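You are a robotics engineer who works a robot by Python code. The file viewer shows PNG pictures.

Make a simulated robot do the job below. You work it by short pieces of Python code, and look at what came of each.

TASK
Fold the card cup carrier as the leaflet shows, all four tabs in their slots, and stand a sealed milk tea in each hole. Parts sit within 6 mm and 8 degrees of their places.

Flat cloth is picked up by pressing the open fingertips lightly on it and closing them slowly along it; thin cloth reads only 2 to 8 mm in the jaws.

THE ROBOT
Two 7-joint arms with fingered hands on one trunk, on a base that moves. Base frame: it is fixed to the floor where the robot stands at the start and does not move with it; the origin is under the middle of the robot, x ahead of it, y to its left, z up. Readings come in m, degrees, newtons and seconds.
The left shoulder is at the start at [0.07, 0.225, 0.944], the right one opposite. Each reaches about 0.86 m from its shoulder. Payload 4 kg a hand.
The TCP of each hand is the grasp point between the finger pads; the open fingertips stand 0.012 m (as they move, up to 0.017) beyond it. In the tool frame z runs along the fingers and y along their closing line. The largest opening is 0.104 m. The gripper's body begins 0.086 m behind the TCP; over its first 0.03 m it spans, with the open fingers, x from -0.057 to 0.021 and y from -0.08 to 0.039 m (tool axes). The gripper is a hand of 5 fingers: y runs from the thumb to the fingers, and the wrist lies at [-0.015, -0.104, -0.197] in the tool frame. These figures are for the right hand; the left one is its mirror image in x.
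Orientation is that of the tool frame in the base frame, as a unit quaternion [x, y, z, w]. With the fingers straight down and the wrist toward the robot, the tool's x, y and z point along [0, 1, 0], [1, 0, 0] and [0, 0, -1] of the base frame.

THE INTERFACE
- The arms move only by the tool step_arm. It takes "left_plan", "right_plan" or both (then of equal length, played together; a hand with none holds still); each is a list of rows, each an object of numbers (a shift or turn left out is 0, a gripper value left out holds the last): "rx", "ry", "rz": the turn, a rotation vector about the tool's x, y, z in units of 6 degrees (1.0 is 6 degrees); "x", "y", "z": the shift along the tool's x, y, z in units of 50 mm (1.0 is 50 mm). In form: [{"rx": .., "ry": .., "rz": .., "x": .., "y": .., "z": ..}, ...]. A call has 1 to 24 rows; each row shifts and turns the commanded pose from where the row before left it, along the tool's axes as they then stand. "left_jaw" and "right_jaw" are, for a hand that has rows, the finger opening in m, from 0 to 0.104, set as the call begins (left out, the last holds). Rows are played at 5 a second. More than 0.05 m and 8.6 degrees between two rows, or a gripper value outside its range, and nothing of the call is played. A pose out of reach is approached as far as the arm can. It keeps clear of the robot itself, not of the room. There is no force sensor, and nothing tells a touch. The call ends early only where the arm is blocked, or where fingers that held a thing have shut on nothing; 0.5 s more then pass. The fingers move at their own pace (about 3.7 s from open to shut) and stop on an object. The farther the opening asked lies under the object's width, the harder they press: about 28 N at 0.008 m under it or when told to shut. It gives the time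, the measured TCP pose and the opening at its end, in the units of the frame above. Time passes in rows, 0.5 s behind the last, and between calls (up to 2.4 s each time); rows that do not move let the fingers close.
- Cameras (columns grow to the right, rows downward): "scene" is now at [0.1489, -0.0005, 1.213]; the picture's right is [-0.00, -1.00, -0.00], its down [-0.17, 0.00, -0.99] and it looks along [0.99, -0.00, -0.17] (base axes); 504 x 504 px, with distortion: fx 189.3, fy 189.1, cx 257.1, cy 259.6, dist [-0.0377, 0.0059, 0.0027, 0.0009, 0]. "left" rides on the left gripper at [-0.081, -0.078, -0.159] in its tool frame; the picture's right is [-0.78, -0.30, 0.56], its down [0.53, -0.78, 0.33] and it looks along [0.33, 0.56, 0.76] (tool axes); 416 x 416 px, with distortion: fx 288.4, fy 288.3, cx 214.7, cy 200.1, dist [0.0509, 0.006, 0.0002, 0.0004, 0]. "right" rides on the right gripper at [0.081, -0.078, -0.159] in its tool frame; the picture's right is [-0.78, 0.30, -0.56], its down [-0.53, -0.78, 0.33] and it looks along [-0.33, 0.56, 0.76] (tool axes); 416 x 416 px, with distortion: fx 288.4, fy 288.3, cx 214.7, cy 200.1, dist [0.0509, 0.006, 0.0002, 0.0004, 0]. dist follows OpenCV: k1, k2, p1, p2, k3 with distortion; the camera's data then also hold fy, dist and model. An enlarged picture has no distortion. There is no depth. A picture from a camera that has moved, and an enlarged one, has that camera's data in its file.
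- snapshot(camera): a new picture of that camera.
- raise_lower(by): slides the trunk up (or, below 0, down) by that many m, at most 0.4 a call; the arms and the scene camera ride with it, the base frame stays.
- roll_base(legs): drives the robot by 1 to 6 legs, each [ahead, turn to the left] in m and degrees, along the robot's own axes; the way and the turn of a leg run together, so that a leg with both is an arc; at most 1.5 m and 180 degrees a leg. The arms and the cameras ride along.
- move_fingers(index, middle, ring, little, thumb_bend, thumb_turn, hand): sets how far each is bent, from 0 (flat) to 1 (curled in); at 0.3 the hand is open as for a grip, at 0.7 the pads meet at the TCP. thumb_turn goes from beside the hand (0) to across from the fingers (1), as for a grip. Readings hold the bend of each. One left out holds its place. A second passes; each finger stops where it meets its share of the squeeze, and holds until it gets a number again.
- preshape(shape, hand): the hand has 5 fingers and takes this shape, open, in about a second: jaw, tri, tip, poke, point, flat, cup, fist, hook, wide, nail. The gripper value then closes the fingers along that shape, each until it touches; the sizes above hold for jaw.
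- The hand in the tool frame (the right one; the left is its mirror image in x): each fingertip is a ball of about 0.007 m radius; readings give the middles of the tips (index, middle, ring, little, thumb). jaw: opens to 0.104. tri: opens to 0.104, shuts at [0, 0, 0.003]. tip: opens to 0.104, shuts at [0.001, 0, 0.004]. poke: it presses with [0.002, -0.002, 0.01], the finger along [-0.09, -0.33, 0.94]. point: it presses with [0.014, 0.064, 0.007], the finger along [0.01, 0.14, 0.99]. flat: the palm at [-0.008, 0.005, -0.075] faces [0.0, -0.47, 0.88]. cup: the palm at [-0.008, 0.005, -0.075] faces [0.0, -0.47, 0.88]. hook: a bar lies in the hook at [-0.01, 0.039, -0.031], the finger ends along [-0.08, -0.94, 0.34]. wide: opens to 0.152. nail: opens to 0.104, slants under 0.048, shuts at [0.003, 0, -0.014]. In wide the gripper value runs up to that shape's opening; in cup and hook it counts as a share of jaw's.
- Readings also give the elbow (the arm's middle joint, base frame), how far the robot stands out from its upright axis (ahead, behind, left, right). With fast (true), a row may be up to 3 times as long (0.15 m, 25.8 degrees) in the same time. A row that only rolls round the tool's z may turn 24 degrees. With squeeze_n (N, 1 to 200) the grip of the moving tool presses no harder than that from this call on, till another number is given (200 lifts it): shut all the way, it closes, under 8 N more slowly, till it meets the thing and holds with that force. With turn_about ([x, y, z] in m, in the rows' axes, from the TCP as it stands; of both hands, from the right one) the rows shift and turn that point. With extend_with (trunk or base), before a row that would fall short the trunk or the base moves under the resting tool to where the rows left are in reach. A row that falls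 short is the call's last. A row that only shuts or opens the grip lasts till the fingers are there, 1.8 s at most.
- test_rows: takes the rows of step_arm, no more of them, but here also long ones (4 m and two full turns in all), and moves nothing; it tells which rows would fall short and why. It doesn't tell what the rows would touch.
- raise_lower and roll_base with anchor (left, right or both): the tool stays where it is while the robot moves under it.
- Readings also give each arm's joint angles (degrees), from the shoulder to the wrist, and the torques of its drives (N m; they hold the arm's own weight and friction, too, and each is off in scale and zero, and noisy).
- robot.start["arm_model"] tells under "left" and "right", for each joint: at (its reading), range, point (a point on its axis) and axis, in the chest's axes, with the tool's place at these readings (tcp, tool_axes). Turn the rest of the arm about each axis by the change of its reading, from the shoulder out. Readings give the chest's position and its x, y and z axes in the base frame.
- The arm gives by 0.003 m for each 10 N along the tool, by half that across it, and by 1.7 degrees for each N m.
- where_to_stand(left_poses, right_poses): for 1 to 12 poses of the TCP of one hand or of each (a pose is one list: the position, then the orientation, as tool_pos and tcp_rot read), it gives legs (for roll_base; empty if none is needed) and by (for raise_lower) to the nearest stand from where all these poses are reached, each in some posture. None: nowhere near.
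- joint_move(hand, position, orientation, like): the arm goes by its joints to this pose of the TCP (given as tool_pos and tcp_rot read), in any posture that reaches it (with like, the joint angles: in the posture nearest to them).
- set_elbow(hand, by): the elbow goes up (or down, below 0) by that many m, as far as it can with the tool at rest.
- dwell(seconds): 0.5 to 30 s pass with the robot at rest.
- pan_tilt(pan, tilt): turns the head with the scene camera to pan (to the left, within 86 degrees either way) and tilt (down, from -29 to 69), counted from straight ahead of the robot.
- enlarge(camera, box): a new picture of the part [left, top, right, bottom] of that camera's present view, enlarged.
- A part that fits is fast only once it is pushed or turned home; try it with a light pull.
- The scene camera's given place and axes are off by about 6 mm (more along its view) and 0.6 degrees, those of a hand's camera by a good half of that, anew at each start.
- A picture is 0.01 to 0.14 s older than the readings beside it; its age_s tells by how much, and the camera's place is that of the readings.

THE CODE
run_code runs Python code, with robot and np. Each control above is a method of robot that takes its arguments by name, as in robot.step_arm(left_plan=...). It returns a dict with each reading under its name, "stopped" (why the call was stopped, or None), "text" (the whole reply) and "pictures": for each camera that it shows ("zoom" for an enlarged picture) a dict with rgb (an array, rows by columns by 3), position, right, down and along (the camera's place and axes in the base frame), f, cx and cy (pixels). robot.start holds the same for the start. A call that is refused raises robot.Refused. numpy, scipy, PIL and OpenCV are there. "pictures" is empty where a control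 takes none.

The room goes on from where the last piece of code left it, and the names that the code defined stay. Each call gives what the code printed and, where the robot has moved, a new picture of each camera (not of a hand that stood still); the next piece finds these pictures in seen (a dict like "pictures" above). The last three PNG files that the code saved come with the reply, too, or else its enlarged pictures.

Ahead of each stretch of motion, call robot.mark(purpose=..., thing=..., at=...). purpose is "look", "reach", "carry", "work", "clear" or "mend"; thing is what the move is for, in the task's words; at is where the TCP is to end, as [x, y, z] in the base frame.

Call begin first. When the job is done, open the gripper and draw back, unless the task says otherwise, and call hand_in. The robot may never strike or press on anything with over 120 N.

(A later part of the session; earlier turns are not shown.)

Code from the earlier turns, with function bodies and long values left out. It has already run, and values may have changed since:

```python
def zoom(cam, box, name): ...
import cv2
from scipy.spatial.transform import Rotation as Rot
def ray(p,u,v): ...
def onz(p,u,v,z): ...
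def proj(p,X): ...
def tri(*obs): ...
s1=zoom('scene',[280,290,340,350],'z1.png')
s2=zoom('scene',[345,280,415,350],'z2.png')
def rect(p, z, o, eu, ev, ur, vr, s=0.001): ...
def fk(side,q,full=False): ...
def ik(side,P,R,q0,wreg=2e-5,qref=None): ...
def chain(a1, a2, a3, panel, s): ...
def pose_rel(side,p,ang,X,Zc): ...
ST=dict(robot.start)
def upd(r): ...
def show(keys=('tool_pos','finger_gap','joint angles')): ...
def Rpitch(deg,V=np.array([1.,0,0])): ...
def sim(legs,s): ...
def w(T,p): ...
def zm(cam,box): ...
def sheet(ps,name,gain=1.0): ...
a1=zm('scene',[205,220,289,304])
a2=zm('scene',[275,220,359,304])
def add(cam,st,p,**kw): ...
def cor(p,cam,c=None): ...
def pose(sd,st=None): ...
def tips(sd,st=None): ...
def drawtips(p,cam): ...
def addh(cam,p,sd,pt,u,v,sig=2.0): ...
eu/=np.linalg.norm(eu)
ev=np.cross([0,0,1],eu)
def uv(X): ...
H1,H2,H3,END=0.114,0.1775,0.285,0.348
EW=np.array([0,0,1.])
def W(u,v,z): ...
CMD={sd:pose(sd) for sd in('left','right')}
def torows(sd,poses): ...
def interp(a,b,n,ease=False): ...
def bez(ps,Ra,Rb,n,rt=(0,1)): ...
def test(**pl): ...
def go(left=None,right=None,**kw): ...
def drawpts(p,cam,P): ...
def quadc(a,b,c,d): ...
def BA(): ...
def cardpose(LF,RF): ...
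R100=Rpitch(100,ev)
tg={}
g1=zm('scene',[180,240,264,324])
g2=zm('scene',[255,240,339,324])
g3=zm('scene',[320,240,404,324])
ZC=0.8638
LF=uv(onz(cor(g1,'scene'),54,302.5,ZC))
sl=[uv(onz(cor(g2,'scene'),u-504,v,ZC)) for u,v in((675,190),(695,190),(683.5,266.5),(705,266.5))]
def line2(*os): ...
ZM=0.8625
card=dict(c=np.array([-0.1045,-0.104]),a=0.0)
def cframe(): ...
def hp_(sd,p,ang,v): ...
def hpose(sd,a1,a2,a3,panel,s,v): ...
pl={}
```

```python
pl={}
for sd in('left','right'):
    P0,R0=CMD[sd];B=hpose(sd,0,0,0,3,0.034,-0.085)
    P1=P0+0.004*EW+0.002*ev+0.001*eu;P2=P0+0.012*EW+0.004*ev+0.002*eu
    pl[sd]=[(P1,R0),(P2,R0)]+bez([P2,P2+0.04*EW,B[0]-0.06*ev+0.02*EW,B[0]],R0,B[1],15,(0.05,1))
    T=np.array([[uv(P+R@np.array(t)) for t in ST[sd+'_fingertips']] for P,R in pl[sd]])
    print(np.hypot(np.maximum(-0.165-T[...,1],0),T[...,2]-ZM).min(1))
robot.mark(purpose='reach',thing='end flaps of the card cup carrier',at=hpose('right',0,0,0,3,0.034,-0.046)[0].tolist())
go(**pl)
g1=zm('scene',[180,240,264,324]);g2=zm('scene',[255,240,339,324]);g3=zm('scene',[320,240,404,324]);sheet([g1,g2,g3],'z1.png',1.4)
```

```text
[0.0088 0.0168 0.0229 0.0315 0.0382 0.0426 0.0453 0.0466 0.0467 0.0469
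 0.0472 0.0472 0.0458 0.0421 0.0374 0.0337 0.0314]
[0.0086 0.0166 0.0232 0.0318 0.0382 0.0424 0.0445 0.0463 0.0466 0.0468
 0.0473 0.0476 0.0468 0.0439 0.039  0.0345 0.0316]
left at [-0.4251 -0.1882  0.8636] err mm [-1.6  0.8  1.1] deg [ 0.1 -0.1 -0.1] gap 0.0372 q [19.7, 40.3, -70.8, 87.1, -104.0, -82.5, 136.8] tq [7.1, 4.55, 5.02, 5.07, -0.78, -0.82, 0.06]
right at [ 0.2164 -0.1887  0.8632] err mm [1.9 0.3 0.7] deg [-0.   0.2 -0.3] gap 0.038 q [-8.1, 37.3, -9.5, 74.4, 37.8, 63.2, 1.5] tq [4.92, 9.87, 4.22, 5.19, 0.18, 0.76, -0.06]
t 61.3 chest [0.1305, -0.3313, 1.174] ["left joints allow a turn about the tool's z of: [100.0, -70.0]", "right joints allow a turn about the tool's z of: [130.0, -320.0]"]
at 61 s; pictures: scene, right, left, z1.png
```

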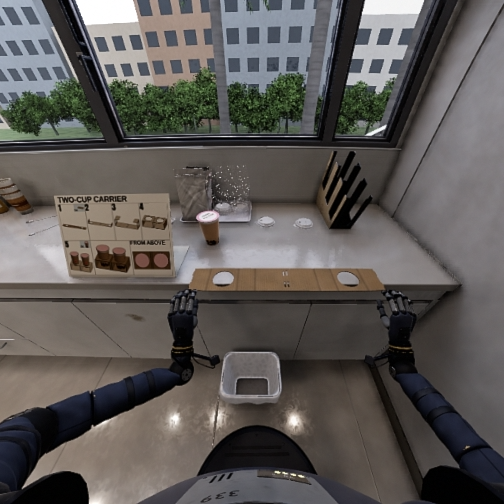

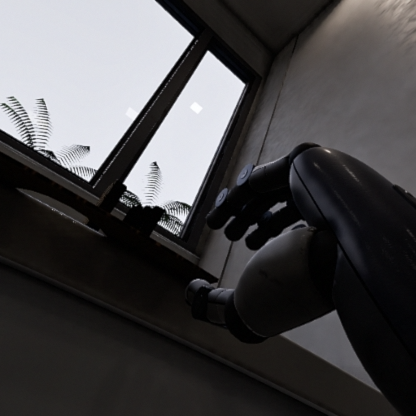

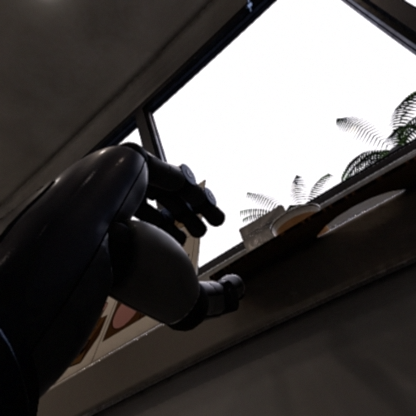

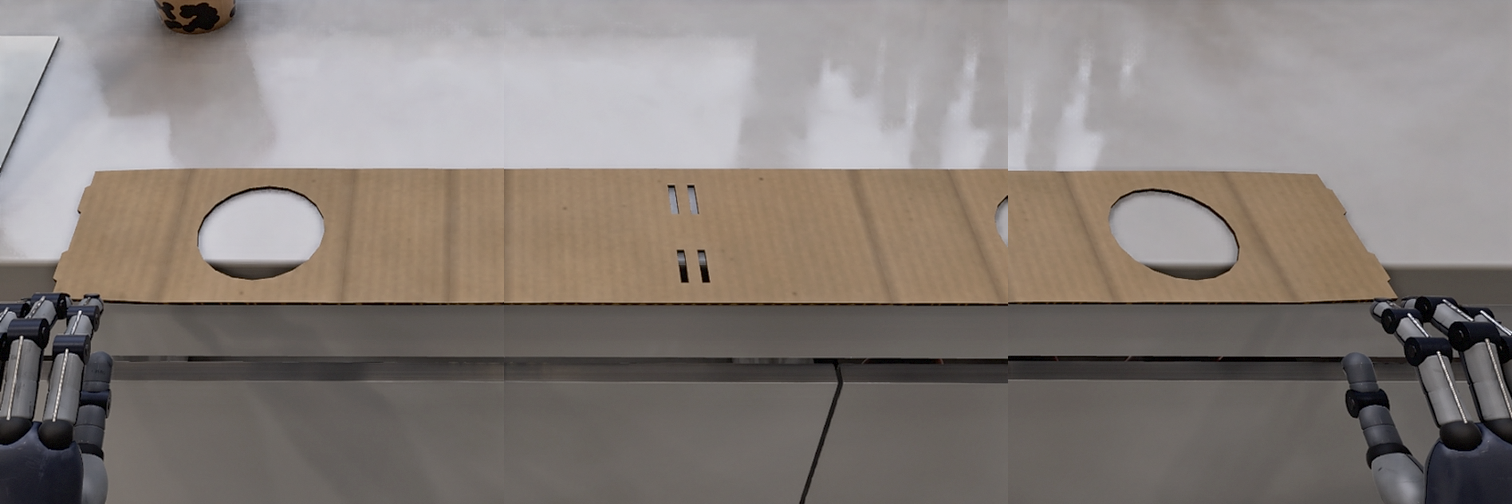

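```python
sl=[uv(onz(cor(g2,'scene'),u-504,v,ZC)) for u,v in((673,199),(693,199),(683,266),(704,266))];print(np.mean(sl,0),sl)
LB=uv(onz(cor(g1,'scene'),95,171.5,ZC));RB=uv(onz(cor(g3,'scene'),1316-1008,174,ZC));print(LB,RB)
print('front',[uv(onz(cor(p,'scene'),u,v,ZC)) for p,u,v in((g1,170,301),(g1,450,302),(g2,450,302.5),(g3,280,301))])
card=dict(c=np.mean(sl,0)[:2],a=np.arctan2(*(RB-LB)[[1,0]]));print(card)
def outline(ang,face=0.0015):
    O,U0,V=cframe();L=[]
    for sd,(a1,a2,a3) in ang.items():
        U=U0*(1 if sd=='right' else -1)
        def pt(panel,s,v):
            p,a=chain(a1,a2,a3,panel,s) if panel else (np.array([s,0]),0)
            p=p+face*np.array([-np.sin(a),np.cos(a)]);return O+p[0]*U+p[1]*EW+v*V
        for pn,l in((0,H1),(1,H2-H1),(2,H3-H2)): L.append([pt(pn,0,-.056),pt(pn,l,-.056),pt(pn,l,.056),pt(pn,0,.056)])
        l=END-H3;e=[(0,-.056),(l,-.0532),(l,-.0405),(l+.003,-.039),(l+.003,-.017),(l,-.0155)];e+=[(a,-b) for a,b in e[::-1]]
        L.append([pt(3,*x) for x in e]);L.append([pt(2,.054+.039*np.cos(t),.039*np.sin(t)) for t in np.linspace(0,2*np.pi,40)])
        for s in(-1,1):L.append([pt(0,a,s*b) for a,b in((.0039,.015),(.0087,.015),(.0087,.041),(.0039,.041),(.0039,.015))])
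    return L
def over(p,cam,ang,face=0.0015,up=1):
    q=cor(p,cam);im=cv2.resize(p['rgb'],None,fx=up,fy=up,interpolation=cv2.INTER_CUBIC)
    for l in outline(ang,face):
        l=np.array(l)
        if ((l-q['position'])@q['along']).min()<0.02: continue
        cv2.polylines(im,[np.round(((proj(q,l)+0.5)*up-0.5)*16).astype(np.int32)],False,(0,200,0),1,cv2.LINE_AA,4)
    return dict(p,rgb=im)
A0={'left':(0,0,0),'right':(0,0,0)}
sheet([over(g,'scene',A0) for g in(g1,g2,g3)],'z1.png',1.4)
h1=zm('left',[160,150,360,350]);h2=zm('right',[70,150,270,350]);sheet([over(h1,'left',A0,-.0015),over(h2,'right',A0,-.0015)],'z2.png',2)
r=test(**{sd:[hpose(sd,0,0,a,3,0.034,-0.046) for a in (0,20,40,60,80,100,120)]+[hpose(sd,0,a,90,2,0.04,-0.046) for a in (0,20,40,60,80,100,120)]+[hpose(sd,a,90,90,2,0.04,-0.046) for a in (30,45,60,75,90,105)] for sd in pl})
```

```text
[-0.1056 -0.1046  0.8638] [array([-0.1122, -0.0766,  0.8638]), array([-0.0995, -0.0765,  0.8638]), array([-0.1117, -0.1327,  0.8638]), array([-0.0991, -0.1326,  0.8638])]
[-0.4534 -0.0537  0.8638] [ 0.2408 -0.05    0.8638]
front [array([-0.3827, -0.1612,  0.8638]), array([-0.2192, -0.1609,  0.8638]), array([ 0.0435, -0.1596,  0.8638]), array([ 0.175 , -0.1587,  0.8638])]
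{'c': array([-0.1056, -0.1046]), 'a': np.float64(0.005399676672237397)}
left hand would fall short: row 20 (row 20: the arm would meet the other arm; short by 0.006 m and 4.0 degrees; another posture of the arm reaches the last pose; with extend_with the robot looks for a place from which the rows are in reach)
right hand would fall short: row 20 (row 20: the arm would meet the other arm; short by 0.006 m and 4.0 degrees; another posture of the arm reaches the last pose; with extend_with the robot looks for a place from which the rows are in reach)
left fingertips at the last pose, as now bent (base frame): [[0.701, -0.324, 0.893], [0.702, -0.34, 0.887], [0.699, -0.356, 0.882], [0.689, -0.37, 0.876], [0.7, -0.343, 0.939]]
right fingertips at the last pose, as now bent (base frame): [[0.71, -0.467, 0.89], [0.71, -0.45, 0.886], [0.705, -0.435, 0.881], [0.692, -0.423, 0.875], [0.709, -0.448, 0.938]]
at 61 s; pictures: scene, z1.png, z2.png
```

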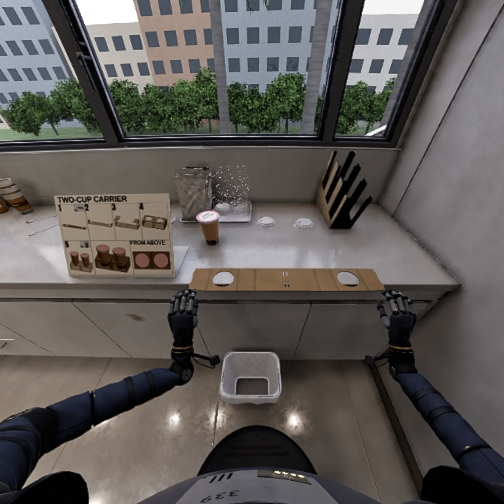

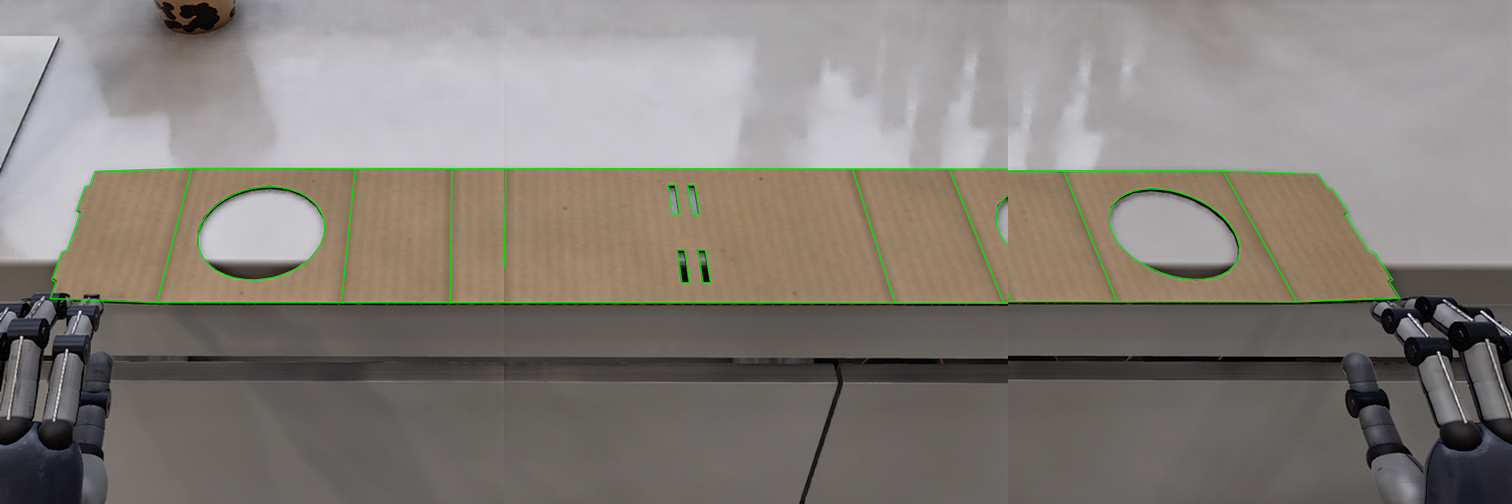

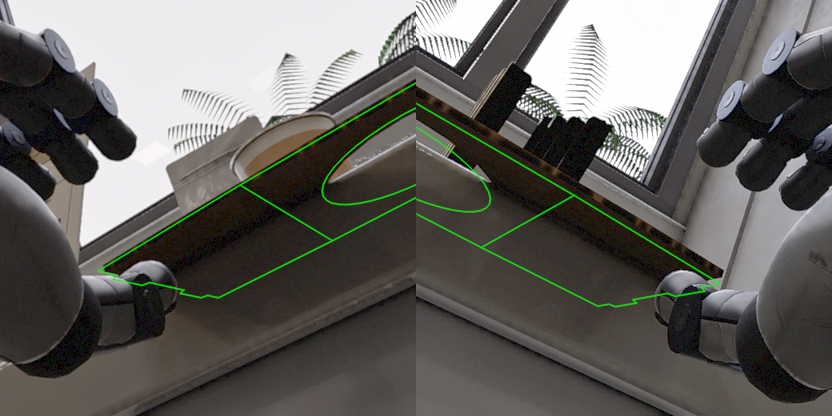

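```python
OFF={'left':-0.0018*eu+0.0005*ev+0.0004*EW,'right':0.0014*eu+0.0005*ev+0.0003*EW}
def H(sd,*a):
    P,R=hpose(sd,*a);return P-OFF[sd],R
SDS=('left','right');VP=-0.0445;S3_=0.033
go(**{sd:interp(CMD[sd],H(sd,0,0,0,3,S3_,VP),3,True) for sd in SDS})
go(**{sd:[CMD[sd]] for sd in SDS},left_jaw=0,right_jaw=0,squeeze_n=25)
for sd in SDS:print(ST[sd+'_fingertips'],ST[sd+'_bend'])
def views(A,box=(180,230)):
    global g1,g2,g3,h1,h2
    g1=zm('scene',[175,box[1],259,box[1]+84]);g2=zm('scene',[245,box[1],329,box[1]+84]);g3=zm('scene',[320,box[1],404,box[1]+84])
    sheet([over(g,'scene',A) for g in(g1,g2,g3)],'z1.png',1.4)
    h1=zm('left',[140,150,360,370]);h2=zm('right',[70,150,290,370]);sheet([over(h1,'left',A,-.0015),over(h2,'right',A,-.0015)],'z2.png',2)
views(A0)
```

```text
left at [-0.4216 -0.1492  0.8621] err mm [-0.  2. -0.] deg [-0.  -0.5  0. ] gap 0.0372 q [23.5, 36.9, -70.0, 80.8, -103.2, -79.8, 139.7] tq [7.93, 4.18, 5.37, 5.27, -0.66, -0.79, 0.05]
right at [ 0.2111 -0.1479  0.8631] err mm [-0.1 -0.   0.9] deg [-0.1 -0.2 -0.2] gap 0.038 q [0.3, 35.3, -12.4, 67.8, 35.8, 61.9, 2.9] tq [6.66, 9.69, 4.24, 5.59, 0.24, 0.8, -0.02]
t 62.4 chest [0.1307, -0.3313, 1.174] ["left joints allow a turn about the tool's z of: [100.0, -70.0]", "right joints allow a turn about the tool's z of: [130.0, -140.0]"]
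left at [-0.423  -0.1498  0.863 ] err mm [-1.5  1.4  0.9] deg [-0.1 -0.3  0.2] gap 0.0 q [23.6, 37.0, -70.0, 80.9, -103.3, -79.8, 139.5] tq [7.26, 3.83, 4.0, 4.86, -0.47, -0.33, 0.16]
right at [ 0.2122 -0.1478  0.8638] err mm [1.  0.1 1.6] deg [-0.2 -0.2 -0.3] gap 0.0001 q [0.4, 35.4, -12.3, 67.6, 35.8, 61.9, 2.9] tq [6.85, 8.77, 2.73, 5.11, -0.21, 0.65, 0.1]
t 65.1 chest [0.1303, -0.3316, 1.174] ["left joints allow a turn about the tool's z of: [100.0, -70.0]", "right joints allow a turn about the tool's z of: [130.0, -140.0]"]
[[-0.0069, 0.0037, 0.0045], [0.0113, 0.004, 0.0033], [0.0281, 0.0026, 0.0013], [0.0415, 0.0003, -0.0132], [-0.0006, -0.009, 0.0021]] [0.7, 0.71, 0.71, 0.72, 0.68, 1.0]
[[0.0081, 0.0051, 0.0022], [-0.0112, 0.0033, 0.0032], [-0.0283, 0.003, 0.0001], [-0.0413, 0.003, -0.0121], [0.0008, -0.0071, 0.0025]] [0.71, 0.71, 0.71, 0.72, 0.69, 1.0]
at 65 s; pictures: scene, right, left, z1.png, z2.png
```

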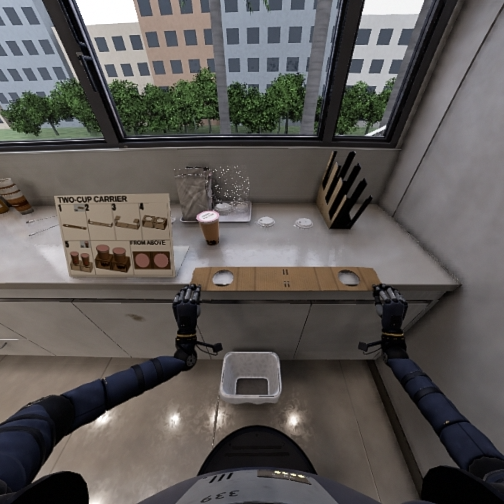

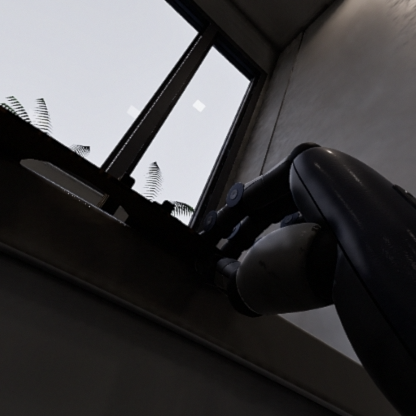

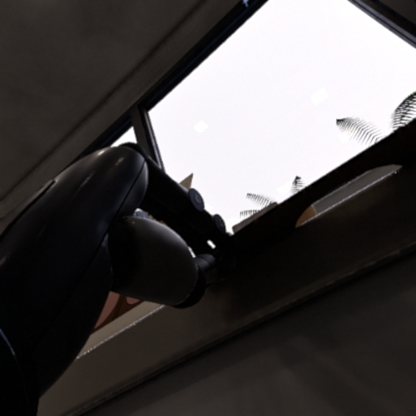

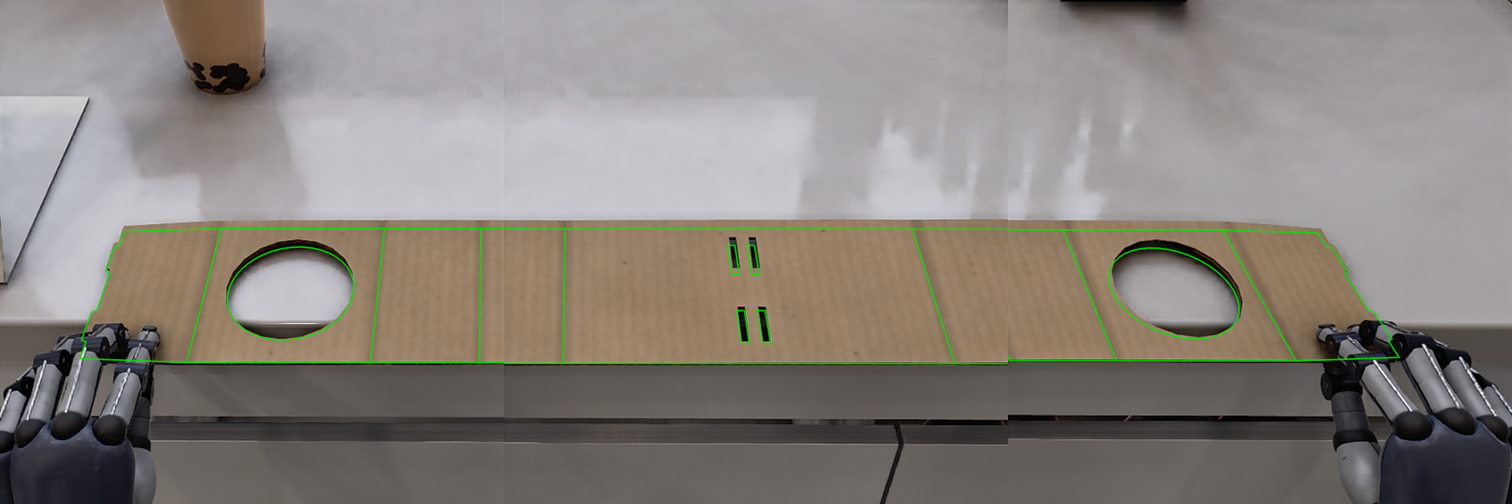

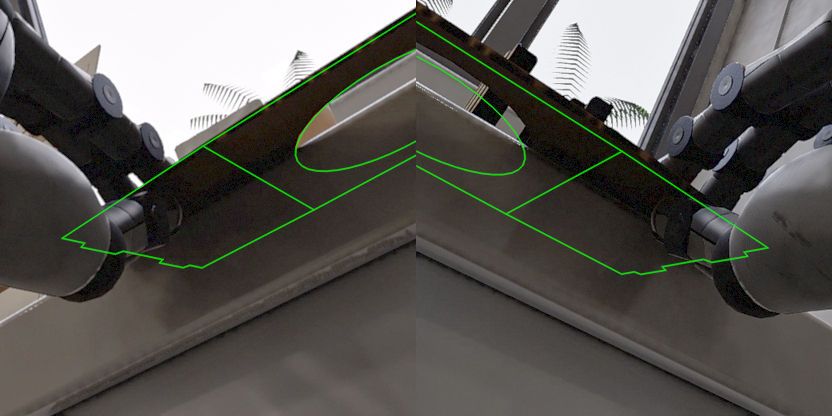

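```python
GR={sd:dict(pitch=4.0,roll=5.0,y=-0.0015) for sd in SDS}
def G(sd,*a,dz=0,du=0,dv=0):
    P,R=hpose(sd,*a);g=GR[sd];sg=1 if sd=='left' else -1
    R2=R@Rot.from_euler('z',sg*g['roll'],degrees=True).as_matrix()@Rot.from_euler('x',g['pitch'],degrees=True).as_matrix()
    return P-g['y']*R[:,1]-OFF[sd]+dz*EW+du*eu+dv*ev,R2
robot.mark(purpose='work',thing='fold the end flaps of the card cup carrier (step 2)',at=G('right',0,0,100,3,S3_,VP)[0].tolist())
go(**{sd:[G(sd,0,0,a,3,S3_,VP) for a in (1,8,15,22,29,36,43,50)] for sd in SDS})
for sd in SDS:print(ST[sd+'_fingertips'],ST[sd+'_bend'])
views({sd:(0,0,50) for sd in SDS})
```

```text
left at [-0.4123 -0.1502  0.8892] err mm [-3.7  1.   0.9] deg [-0.2  0.2  0. ] gap 0.0 q [29.8, 53.8, -73.4, 100.0, -103.0, -49.0, 93.4] tq [8.25, 3.42, 5.26, 7.34, -0.92, -0.25, 0.32]
right at [ 0.1992 -0.1481  0.8882] err mm [ 0.9 -0.2 -0.2] deg [-0.1 -0.2 -0.1] gap 0.0001 q [-4.9, 52.8, -13.1, 80.8, 17.6, 47.4, -24.4] tq [6.47, 10.69, 3.09, 6.67, -0.25, 1.4, 0.25]
t 67.2 chest [0.1304, -0.3316, 1.1742] ["left joints allow a turn about the tool's z of: [40.0, -190.0]", "right joints allow a turn about the tool's z of: [190.0, -70.0]"]
[[-0.0049, 0.0025, 0.0033], [0.0109, 0.0024, 0.0032], [0.027, 0.0001, -0.0001], [0.0415, 0.0003, -0.0132], [-0.0006, -0.009, 0.0021]] [0.7, 0.71, 0.72, 0.72, 0.68, 1.0]
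[[0.005, 0.0061, 0.0032], [-0.0108, 0.0022, 0.0031], [-0.0268, -0.0003, -0.0008], [-0.0413, 0.003, -0.0121], [-0.0007, -0.0082, 0.0012]] [0.71, 0.71, 0.72, 0.72, 0.69, 1.0]
at 67 s; pictures: scene, right, left, z1.png, z2.png
```

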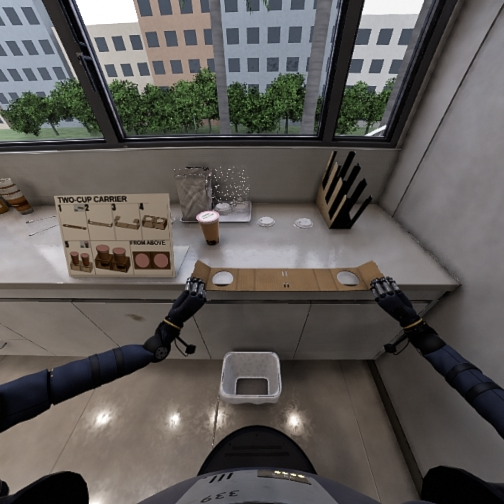

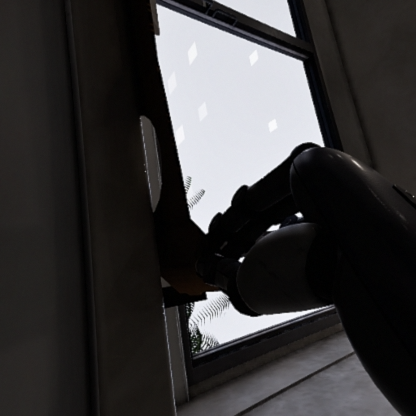

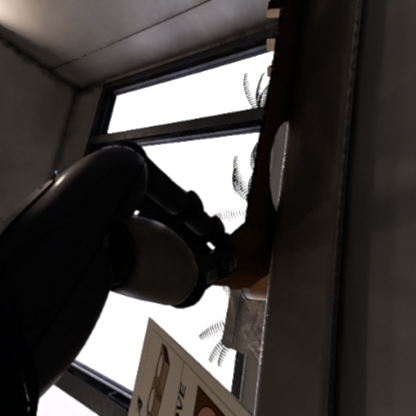

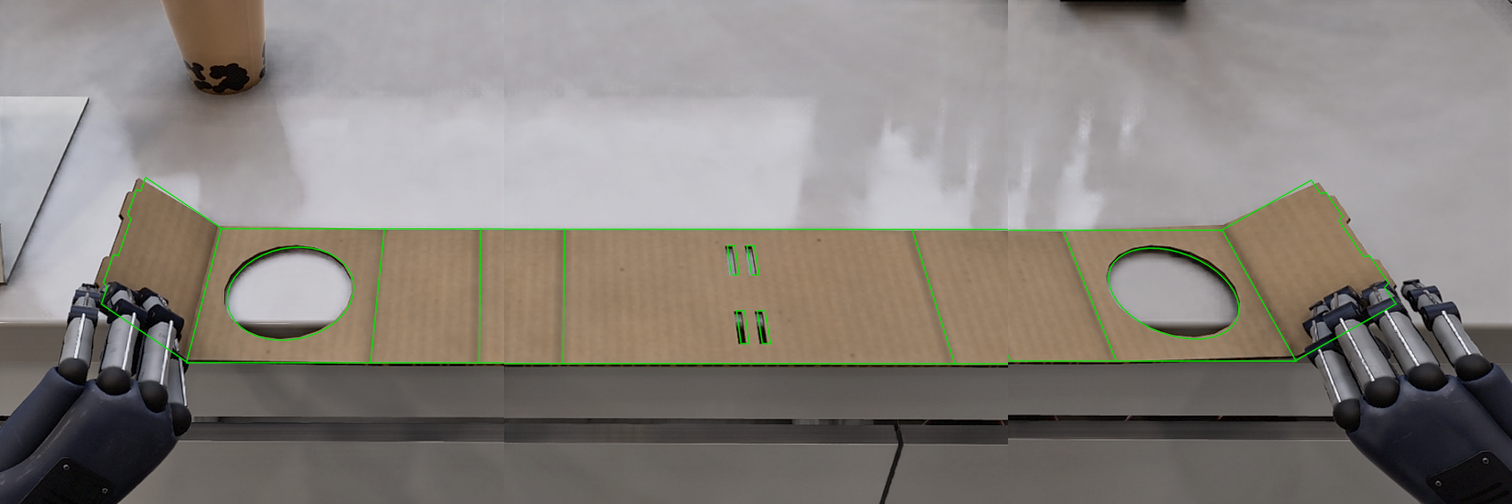

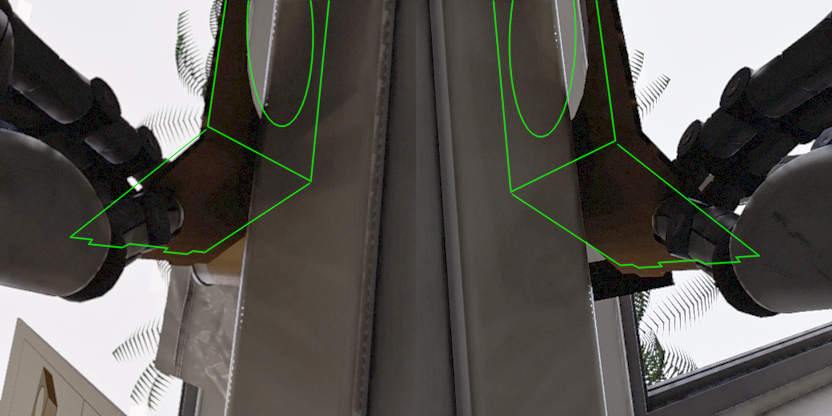

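```python
for sd in SDS: GR[sd]['roll']=11
DZ={'left':-0.0005,'right':-0.001}
pl={sd:[G(sd,0,0,a,3,S3_,VP,dz=DZ[sd]) for a in np.linspace(51,108,9)] for sd in SDS}
r=test(**pl)
if 'every row' in r['text']:
    go(**pl)
    for sd in SDS:print(ST[sd+'_fingertips'],ST[sd+'_bend'])
    views({sd:(0,0,108) for sd in SDS})
```

```text
every row is in reach
left fingertips at the last pose, as now bent (base frame): [[0.687, -0.123, 0.886], [0.686, -0.131, 0.901], [0.683, -0.137, 0.916], [0.671, -0.147, 0.928], [0.683, -0.116, 0.896]]
right fingertips at the last pose, as now bent (base frame): [[0.727, -0.664, 0.884], [0.726, -0.659, 0.9], [0.722, -0.655, 0.915], [0.71, -0.644, 0.926], [0.726, -0.674, 0.895]]
left at [-0.3796 -0.1504  0.8939] err mm [-2.6  0.6  1.4] deg [-0.3  0.5  0.1] gap 0.0 q [52.5, 57.3, -89.6, 116.8, -32.6, -33.0, -15.7] tq [9.71, 1.88, 6.53, 5.72, -0.64, 0.55, 0.15]
right at [ 0.1677 -0.149   0.8911] err mm [ 1.1 -0.9 -1. ] deg [ 0.4  0.1 -0.5] gap 0.0001 q [-6.2, 70.7, -18.8, 102.8, -7.2, 9.6, -46.7] tq [6.98, 11.81, 5.66, 4.97, 0.28, 1.19, 0.08]
t 69.5 chest [0.1306, -0.3315, 1.1735] ["left joints allow a turn about the tool's z of: [140.0, -200.0]", "right joints allow a turn about the tool's z of: [260.0, -200.0]"]
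[[-0.0067, 0.0026, 0.0043], [0.0109, 0.0024, 0.0032], [0.027, 0.0001, -0.0001], [0.0415, 0.0003, -0.0132], [-0.0007, -0.0103, 0.0014]] [0.71, 0.71, 0.72, 0.72, 0.68, 1.0]
[[0.004, 0.0048, 0.0039], [-0.0108, 0.0022, 0.0031], [-0.0268, -0.0003, -0.0008], [-0.0413, 0.003, -0.0121], [-0.0007, -0.0082, 0.0012]] [0.7, 0.71, 0.72, 0.72, 0.69, 1.0]
at 70 s; pictures: scene, right, left, z1.png, z2.png
```

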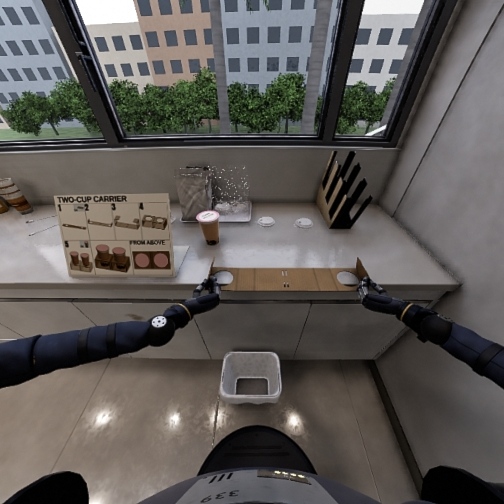

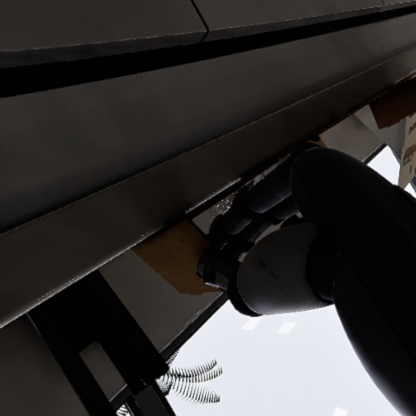

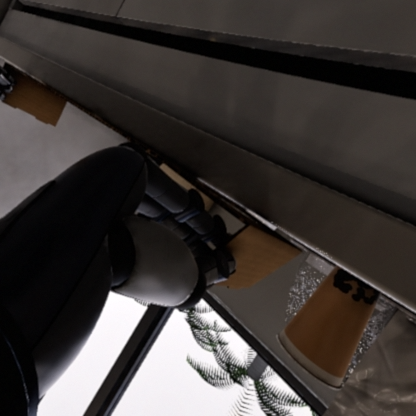

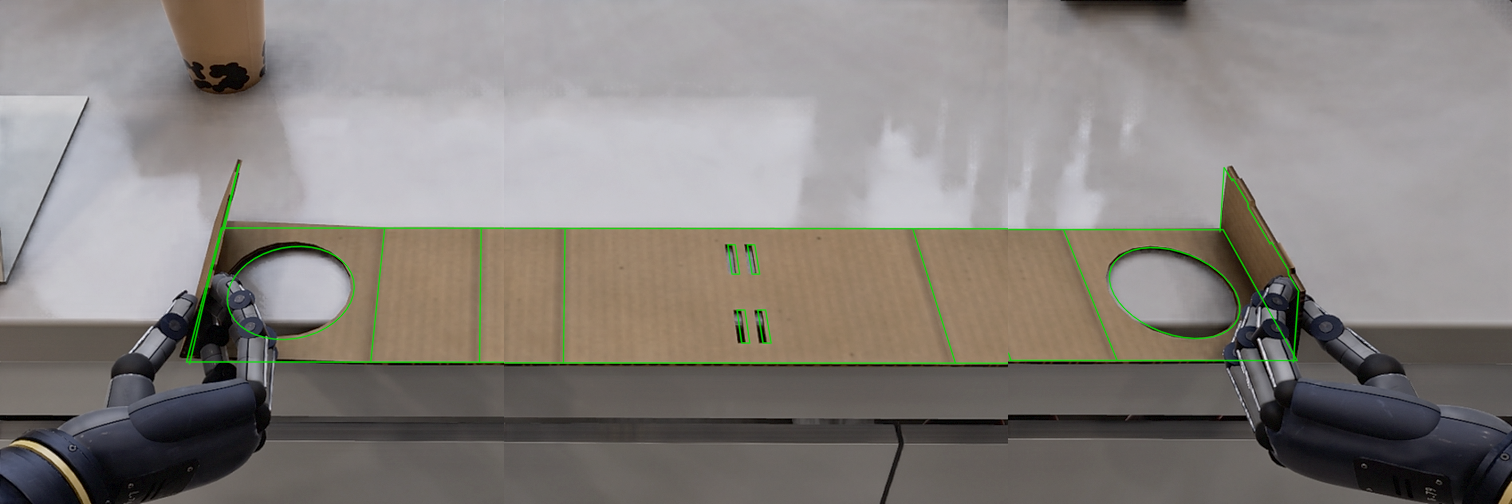

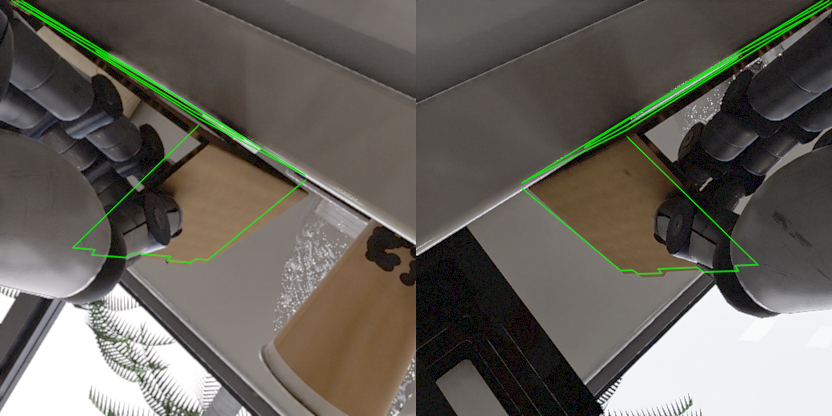

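```python
robot.mark(purpose='clear',thing='end flaps of the card cup carrier',at=H('right',0,0,88,3,S3_,VP)[0].tolist())
pl={sd:[CMD[sd]]*2+interp(CMD[sd],H(sd,0,0,88,3,S3_,VP),5,True) for sd in SDS}
go(**pl,left_jaw=0.036,right_jaw=0.036)
views({sd:(0,0,90) for sd in SDS})
```

```text
left at [-0.39   -0.1507  0.895 ] err mm [-0.3  0.5 -0.1] deg [-0.1 -0.2 -0.1] gap 0.0361 q [28.5, 57.3, -64.4, 108.8, -93.1, -21.4, 58.0] tq [8.9, 5.48, 6.57, 5.2, -0.26, -1.18, 0.04]
right at [ 0.1797 -0.1479  0.8938] err mm [ 0.4  0.2 -1.4] deg [ 0.  -0.2  0.2] gap 0.0373 q [-4.6, 64.0, -17.2, 89.0, 6.2, 36.3, -37.1] tq [6.94, 12.13, 6.71, 3.68, 0.59, 0.67, -0.01]
t 72.8 chest [0.1305, -0.3323, 1.1723] ["left joints allow a turn about the tool's z of: [0.0, -220.0]", "right joints allow a turn about the tool's z of: [220.0, -40.0]"]
at 73 s; pictures: scene, right, left, z1.png, z2.png
```

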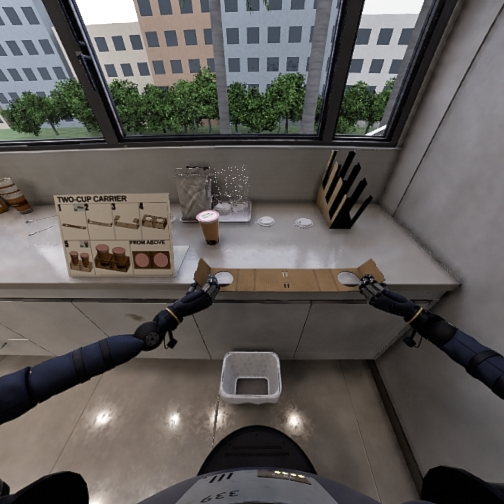

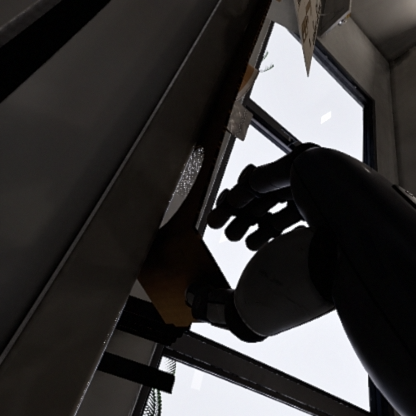

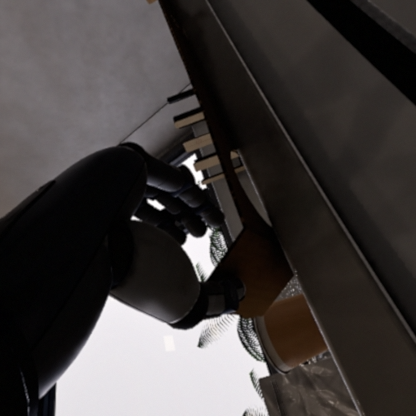

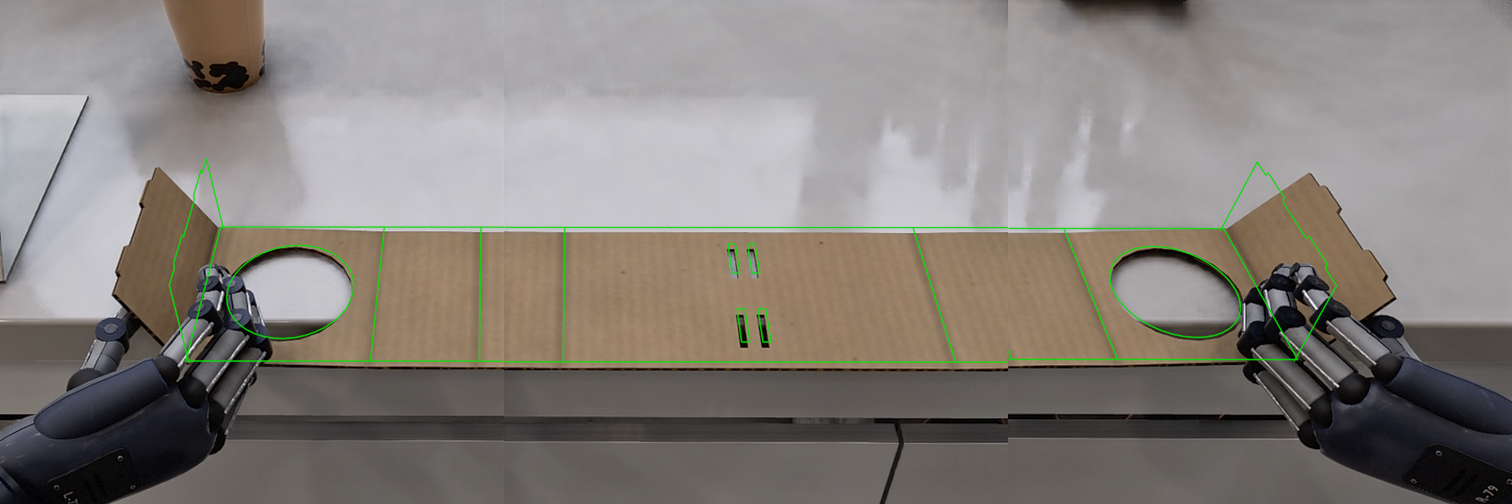

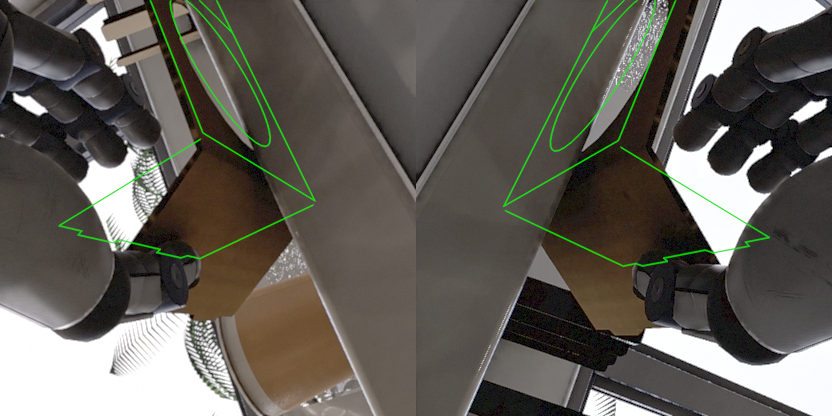

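```python
def cpt(sd,A,panel,s,v,face=0.0015,cd=None):
    cd=card if cd is None else cd
    a=cd['a'];U=np.cos(a)*eu+np.sin(a)*ev;O=W(*cd['c'],ZM);V=np.cross(EW,U);U=U*(1 if sd=='right' else -1)
    p,an=chain(*A,panel,s) if panel else (np.array([s,0]),0)
    p=p+face*np.array([-np.sin(an),np.cos(an)]);return O+p[0]*U+p[1]*EW+v*V
def onv(p,cam,u,v,vv):
    O,U,V=cframe();o,d=ray(cor(p,cam),u,v);X=o+d*((O+vv*V-o)@V)/(d@V);return np.array([(X-O)@U,X[2]-ZM])*1000
print(onv(g1,'scene',159,168,.0532-.003),onv(g1,'scene',219,227,.056-.003),onv(g3,'scene',302,173,.0532-.003),onv(g3,'scene',217,229,.056-.003))
go(**{sd:[CMD[sd]] for sd in SDS},left_jaw=0.06,right_jaw=0.06)
views({sd:(0,0,45) for sd in SDS})
```

```text
[-312.8879   57.662 ] [-284.8607    3.9967] [318.7397  55.9833] [284.3416   3.5699]
left at [-0.3903 -0.1506  0.895 ] err mm [-0.6  0.5 -0.1] deg [-0.1  0.   0.1] gap 0.0589 q [28.6, 57.3, -64.5, 108.8, -93.1, -21.4, 57.8] tq [8.54, 5.99, 6.9, 5.29, -0.3, -1.12, 0.13]
right at [ 0.1796 -0.148   0.894 ] err mm [ 0.2  0.1 -1.2] deg [ 0.  -0.2  0. ] gap 0.0575 q [-4.7, 64.0, -17.1, 89.1, 6.2, 36.1, -37.2] tq [6.69, 12.99, 6.35, 3.11, 0.71, 0.7, 0.06]
t 73.6 chest [0.1302, -0.3322, 1.1723] ["left joints allow a turn about the tool's z of: [0.0, -220.0]", "right joints allow a turn about the tool's z of: [220.0, -40.0]"]
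at 74 s; pictures: scene, right, left, z1.png, z2.png
```

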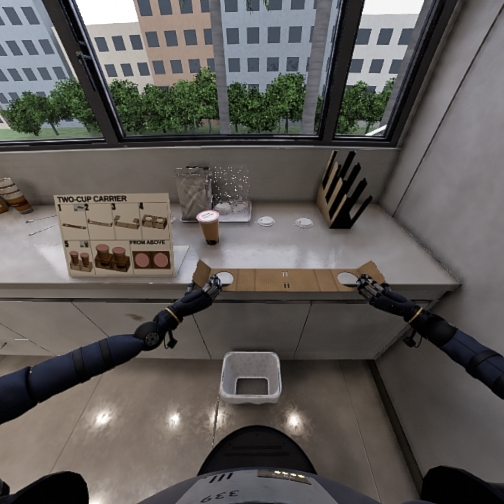

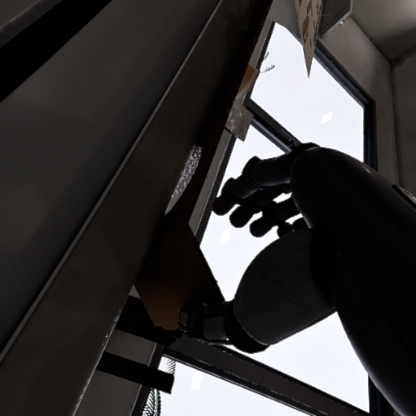

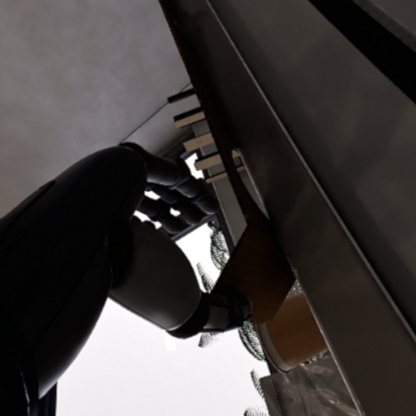

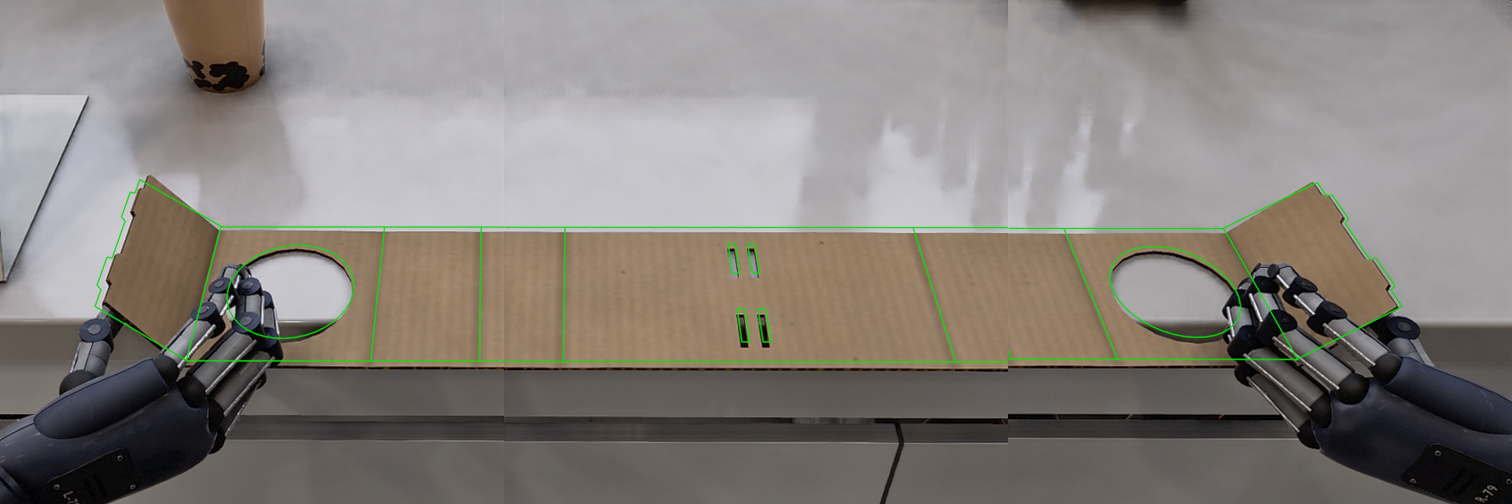

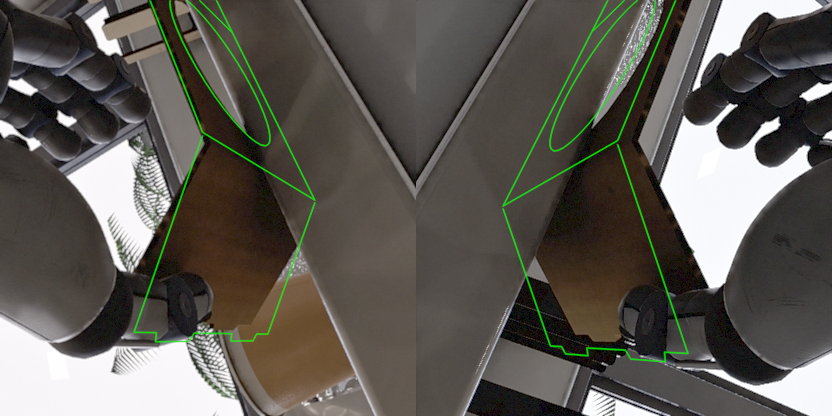

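```python
sl=[uv(onz(cor(g2,'scene'),u-504,v,ZC)) for u,v in((733,263),(753,263),(743.5,330.5),(764.5,330.5))];print(np.mean(sl,0))
card['c']=np.mean(sl,0)[:2]
S2_=0.032
pl={'left':[H('left',0,0,a,3,S3_,VP+dv) for a,dv in((82,0),(74,0),(66,0),(58,0),(50,-0.002),(42,-0.010),(34,-0.022))]}
pl['left']+=interp(pl['left'][-1],H('left',0,0,0,2,S2_,-0.078),7,True)
pl['right']=[H('right',0,0,a,3,0.031,VP) for a in np.linspace(85,48,14)]
r=test(**pl)
if 'every row' in r['text']:
    robot.mark(purpose='reach',thing='holed panel of the card cup carrier',at=H('left',0,0,0,2,S2_,-0.049)[0].tolist())
    go(**pl,left_jaw=0.04)
    r=upd(robot.preshape(shape='tri',hand='right'));print(ST['right_fingertips'],ST['right_bend'])
    views({sd:(0,0,45) for sd in SDS})
```

```text
[-0.106  -0.1091  0.8638]
every row is in reach
left fingertips at the last pose, as now bent (base frame): [[0.654, -0.196, 0.899], [0.653, -0.179, 0.899], [0.648, -0.164, 0.899], [0.634, -0.149, 0.902], [0.653, -0.19, 0.824]]
right fingertips at the last pose, as now bent (base frame): [[0.723, -0.667, 0.905], [0.724, -0.679, 0.918], [0.721, -0.69, 0.931], [0.71, -0.699, 0.944], [0.727, -0.727, 0.86]]
left at [-0.3148 -0.1874  0.8616] err mm [-1.5  1.3 -0.5] deg [-0.2 -0.3 -0.4] gap 0.0408 q [18.7, 25.1, -69.0, 83.5, -108.6, -79.4, 127.1] tq [7.29, 1.26, 4.04, 6.51, -0.83, -0.6, 0.01]
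right at [ 0.1988 -0.1527  0.8841] err mm [ 0.2 -0.3 -1.1] deg [-0.1  0.2  0.3] gap 0.0575 q [-2.2, 51.3, -16.2, 75.6, 19.7, 55.9, -19.9] tq [6.57, 12.57, 5.62, 4.51, 0.72, 0.76, 0.0]
t 76.9 chest [0.1303, -0.3323, 1.1723] ["left joints allow a turn about the tool's z of: [90.0, -80.0]", "right joints allow a turn about the tool's z of: [180.0, -90.0]"]
[[0.0097, 0.0581, 0.003], [-0.0092, 0.0588, 0.0038], [-0.0252, -0.0078, -0.052], [-0.0365, -0.009, -0.0574], [0.0001, -0.0603, 0.0017]] [0.31, 0.3, 0.93, 0.93, 0.33, 0.97]
at 78 s; pictures: scene, right, left, z1.png, z2.png
```

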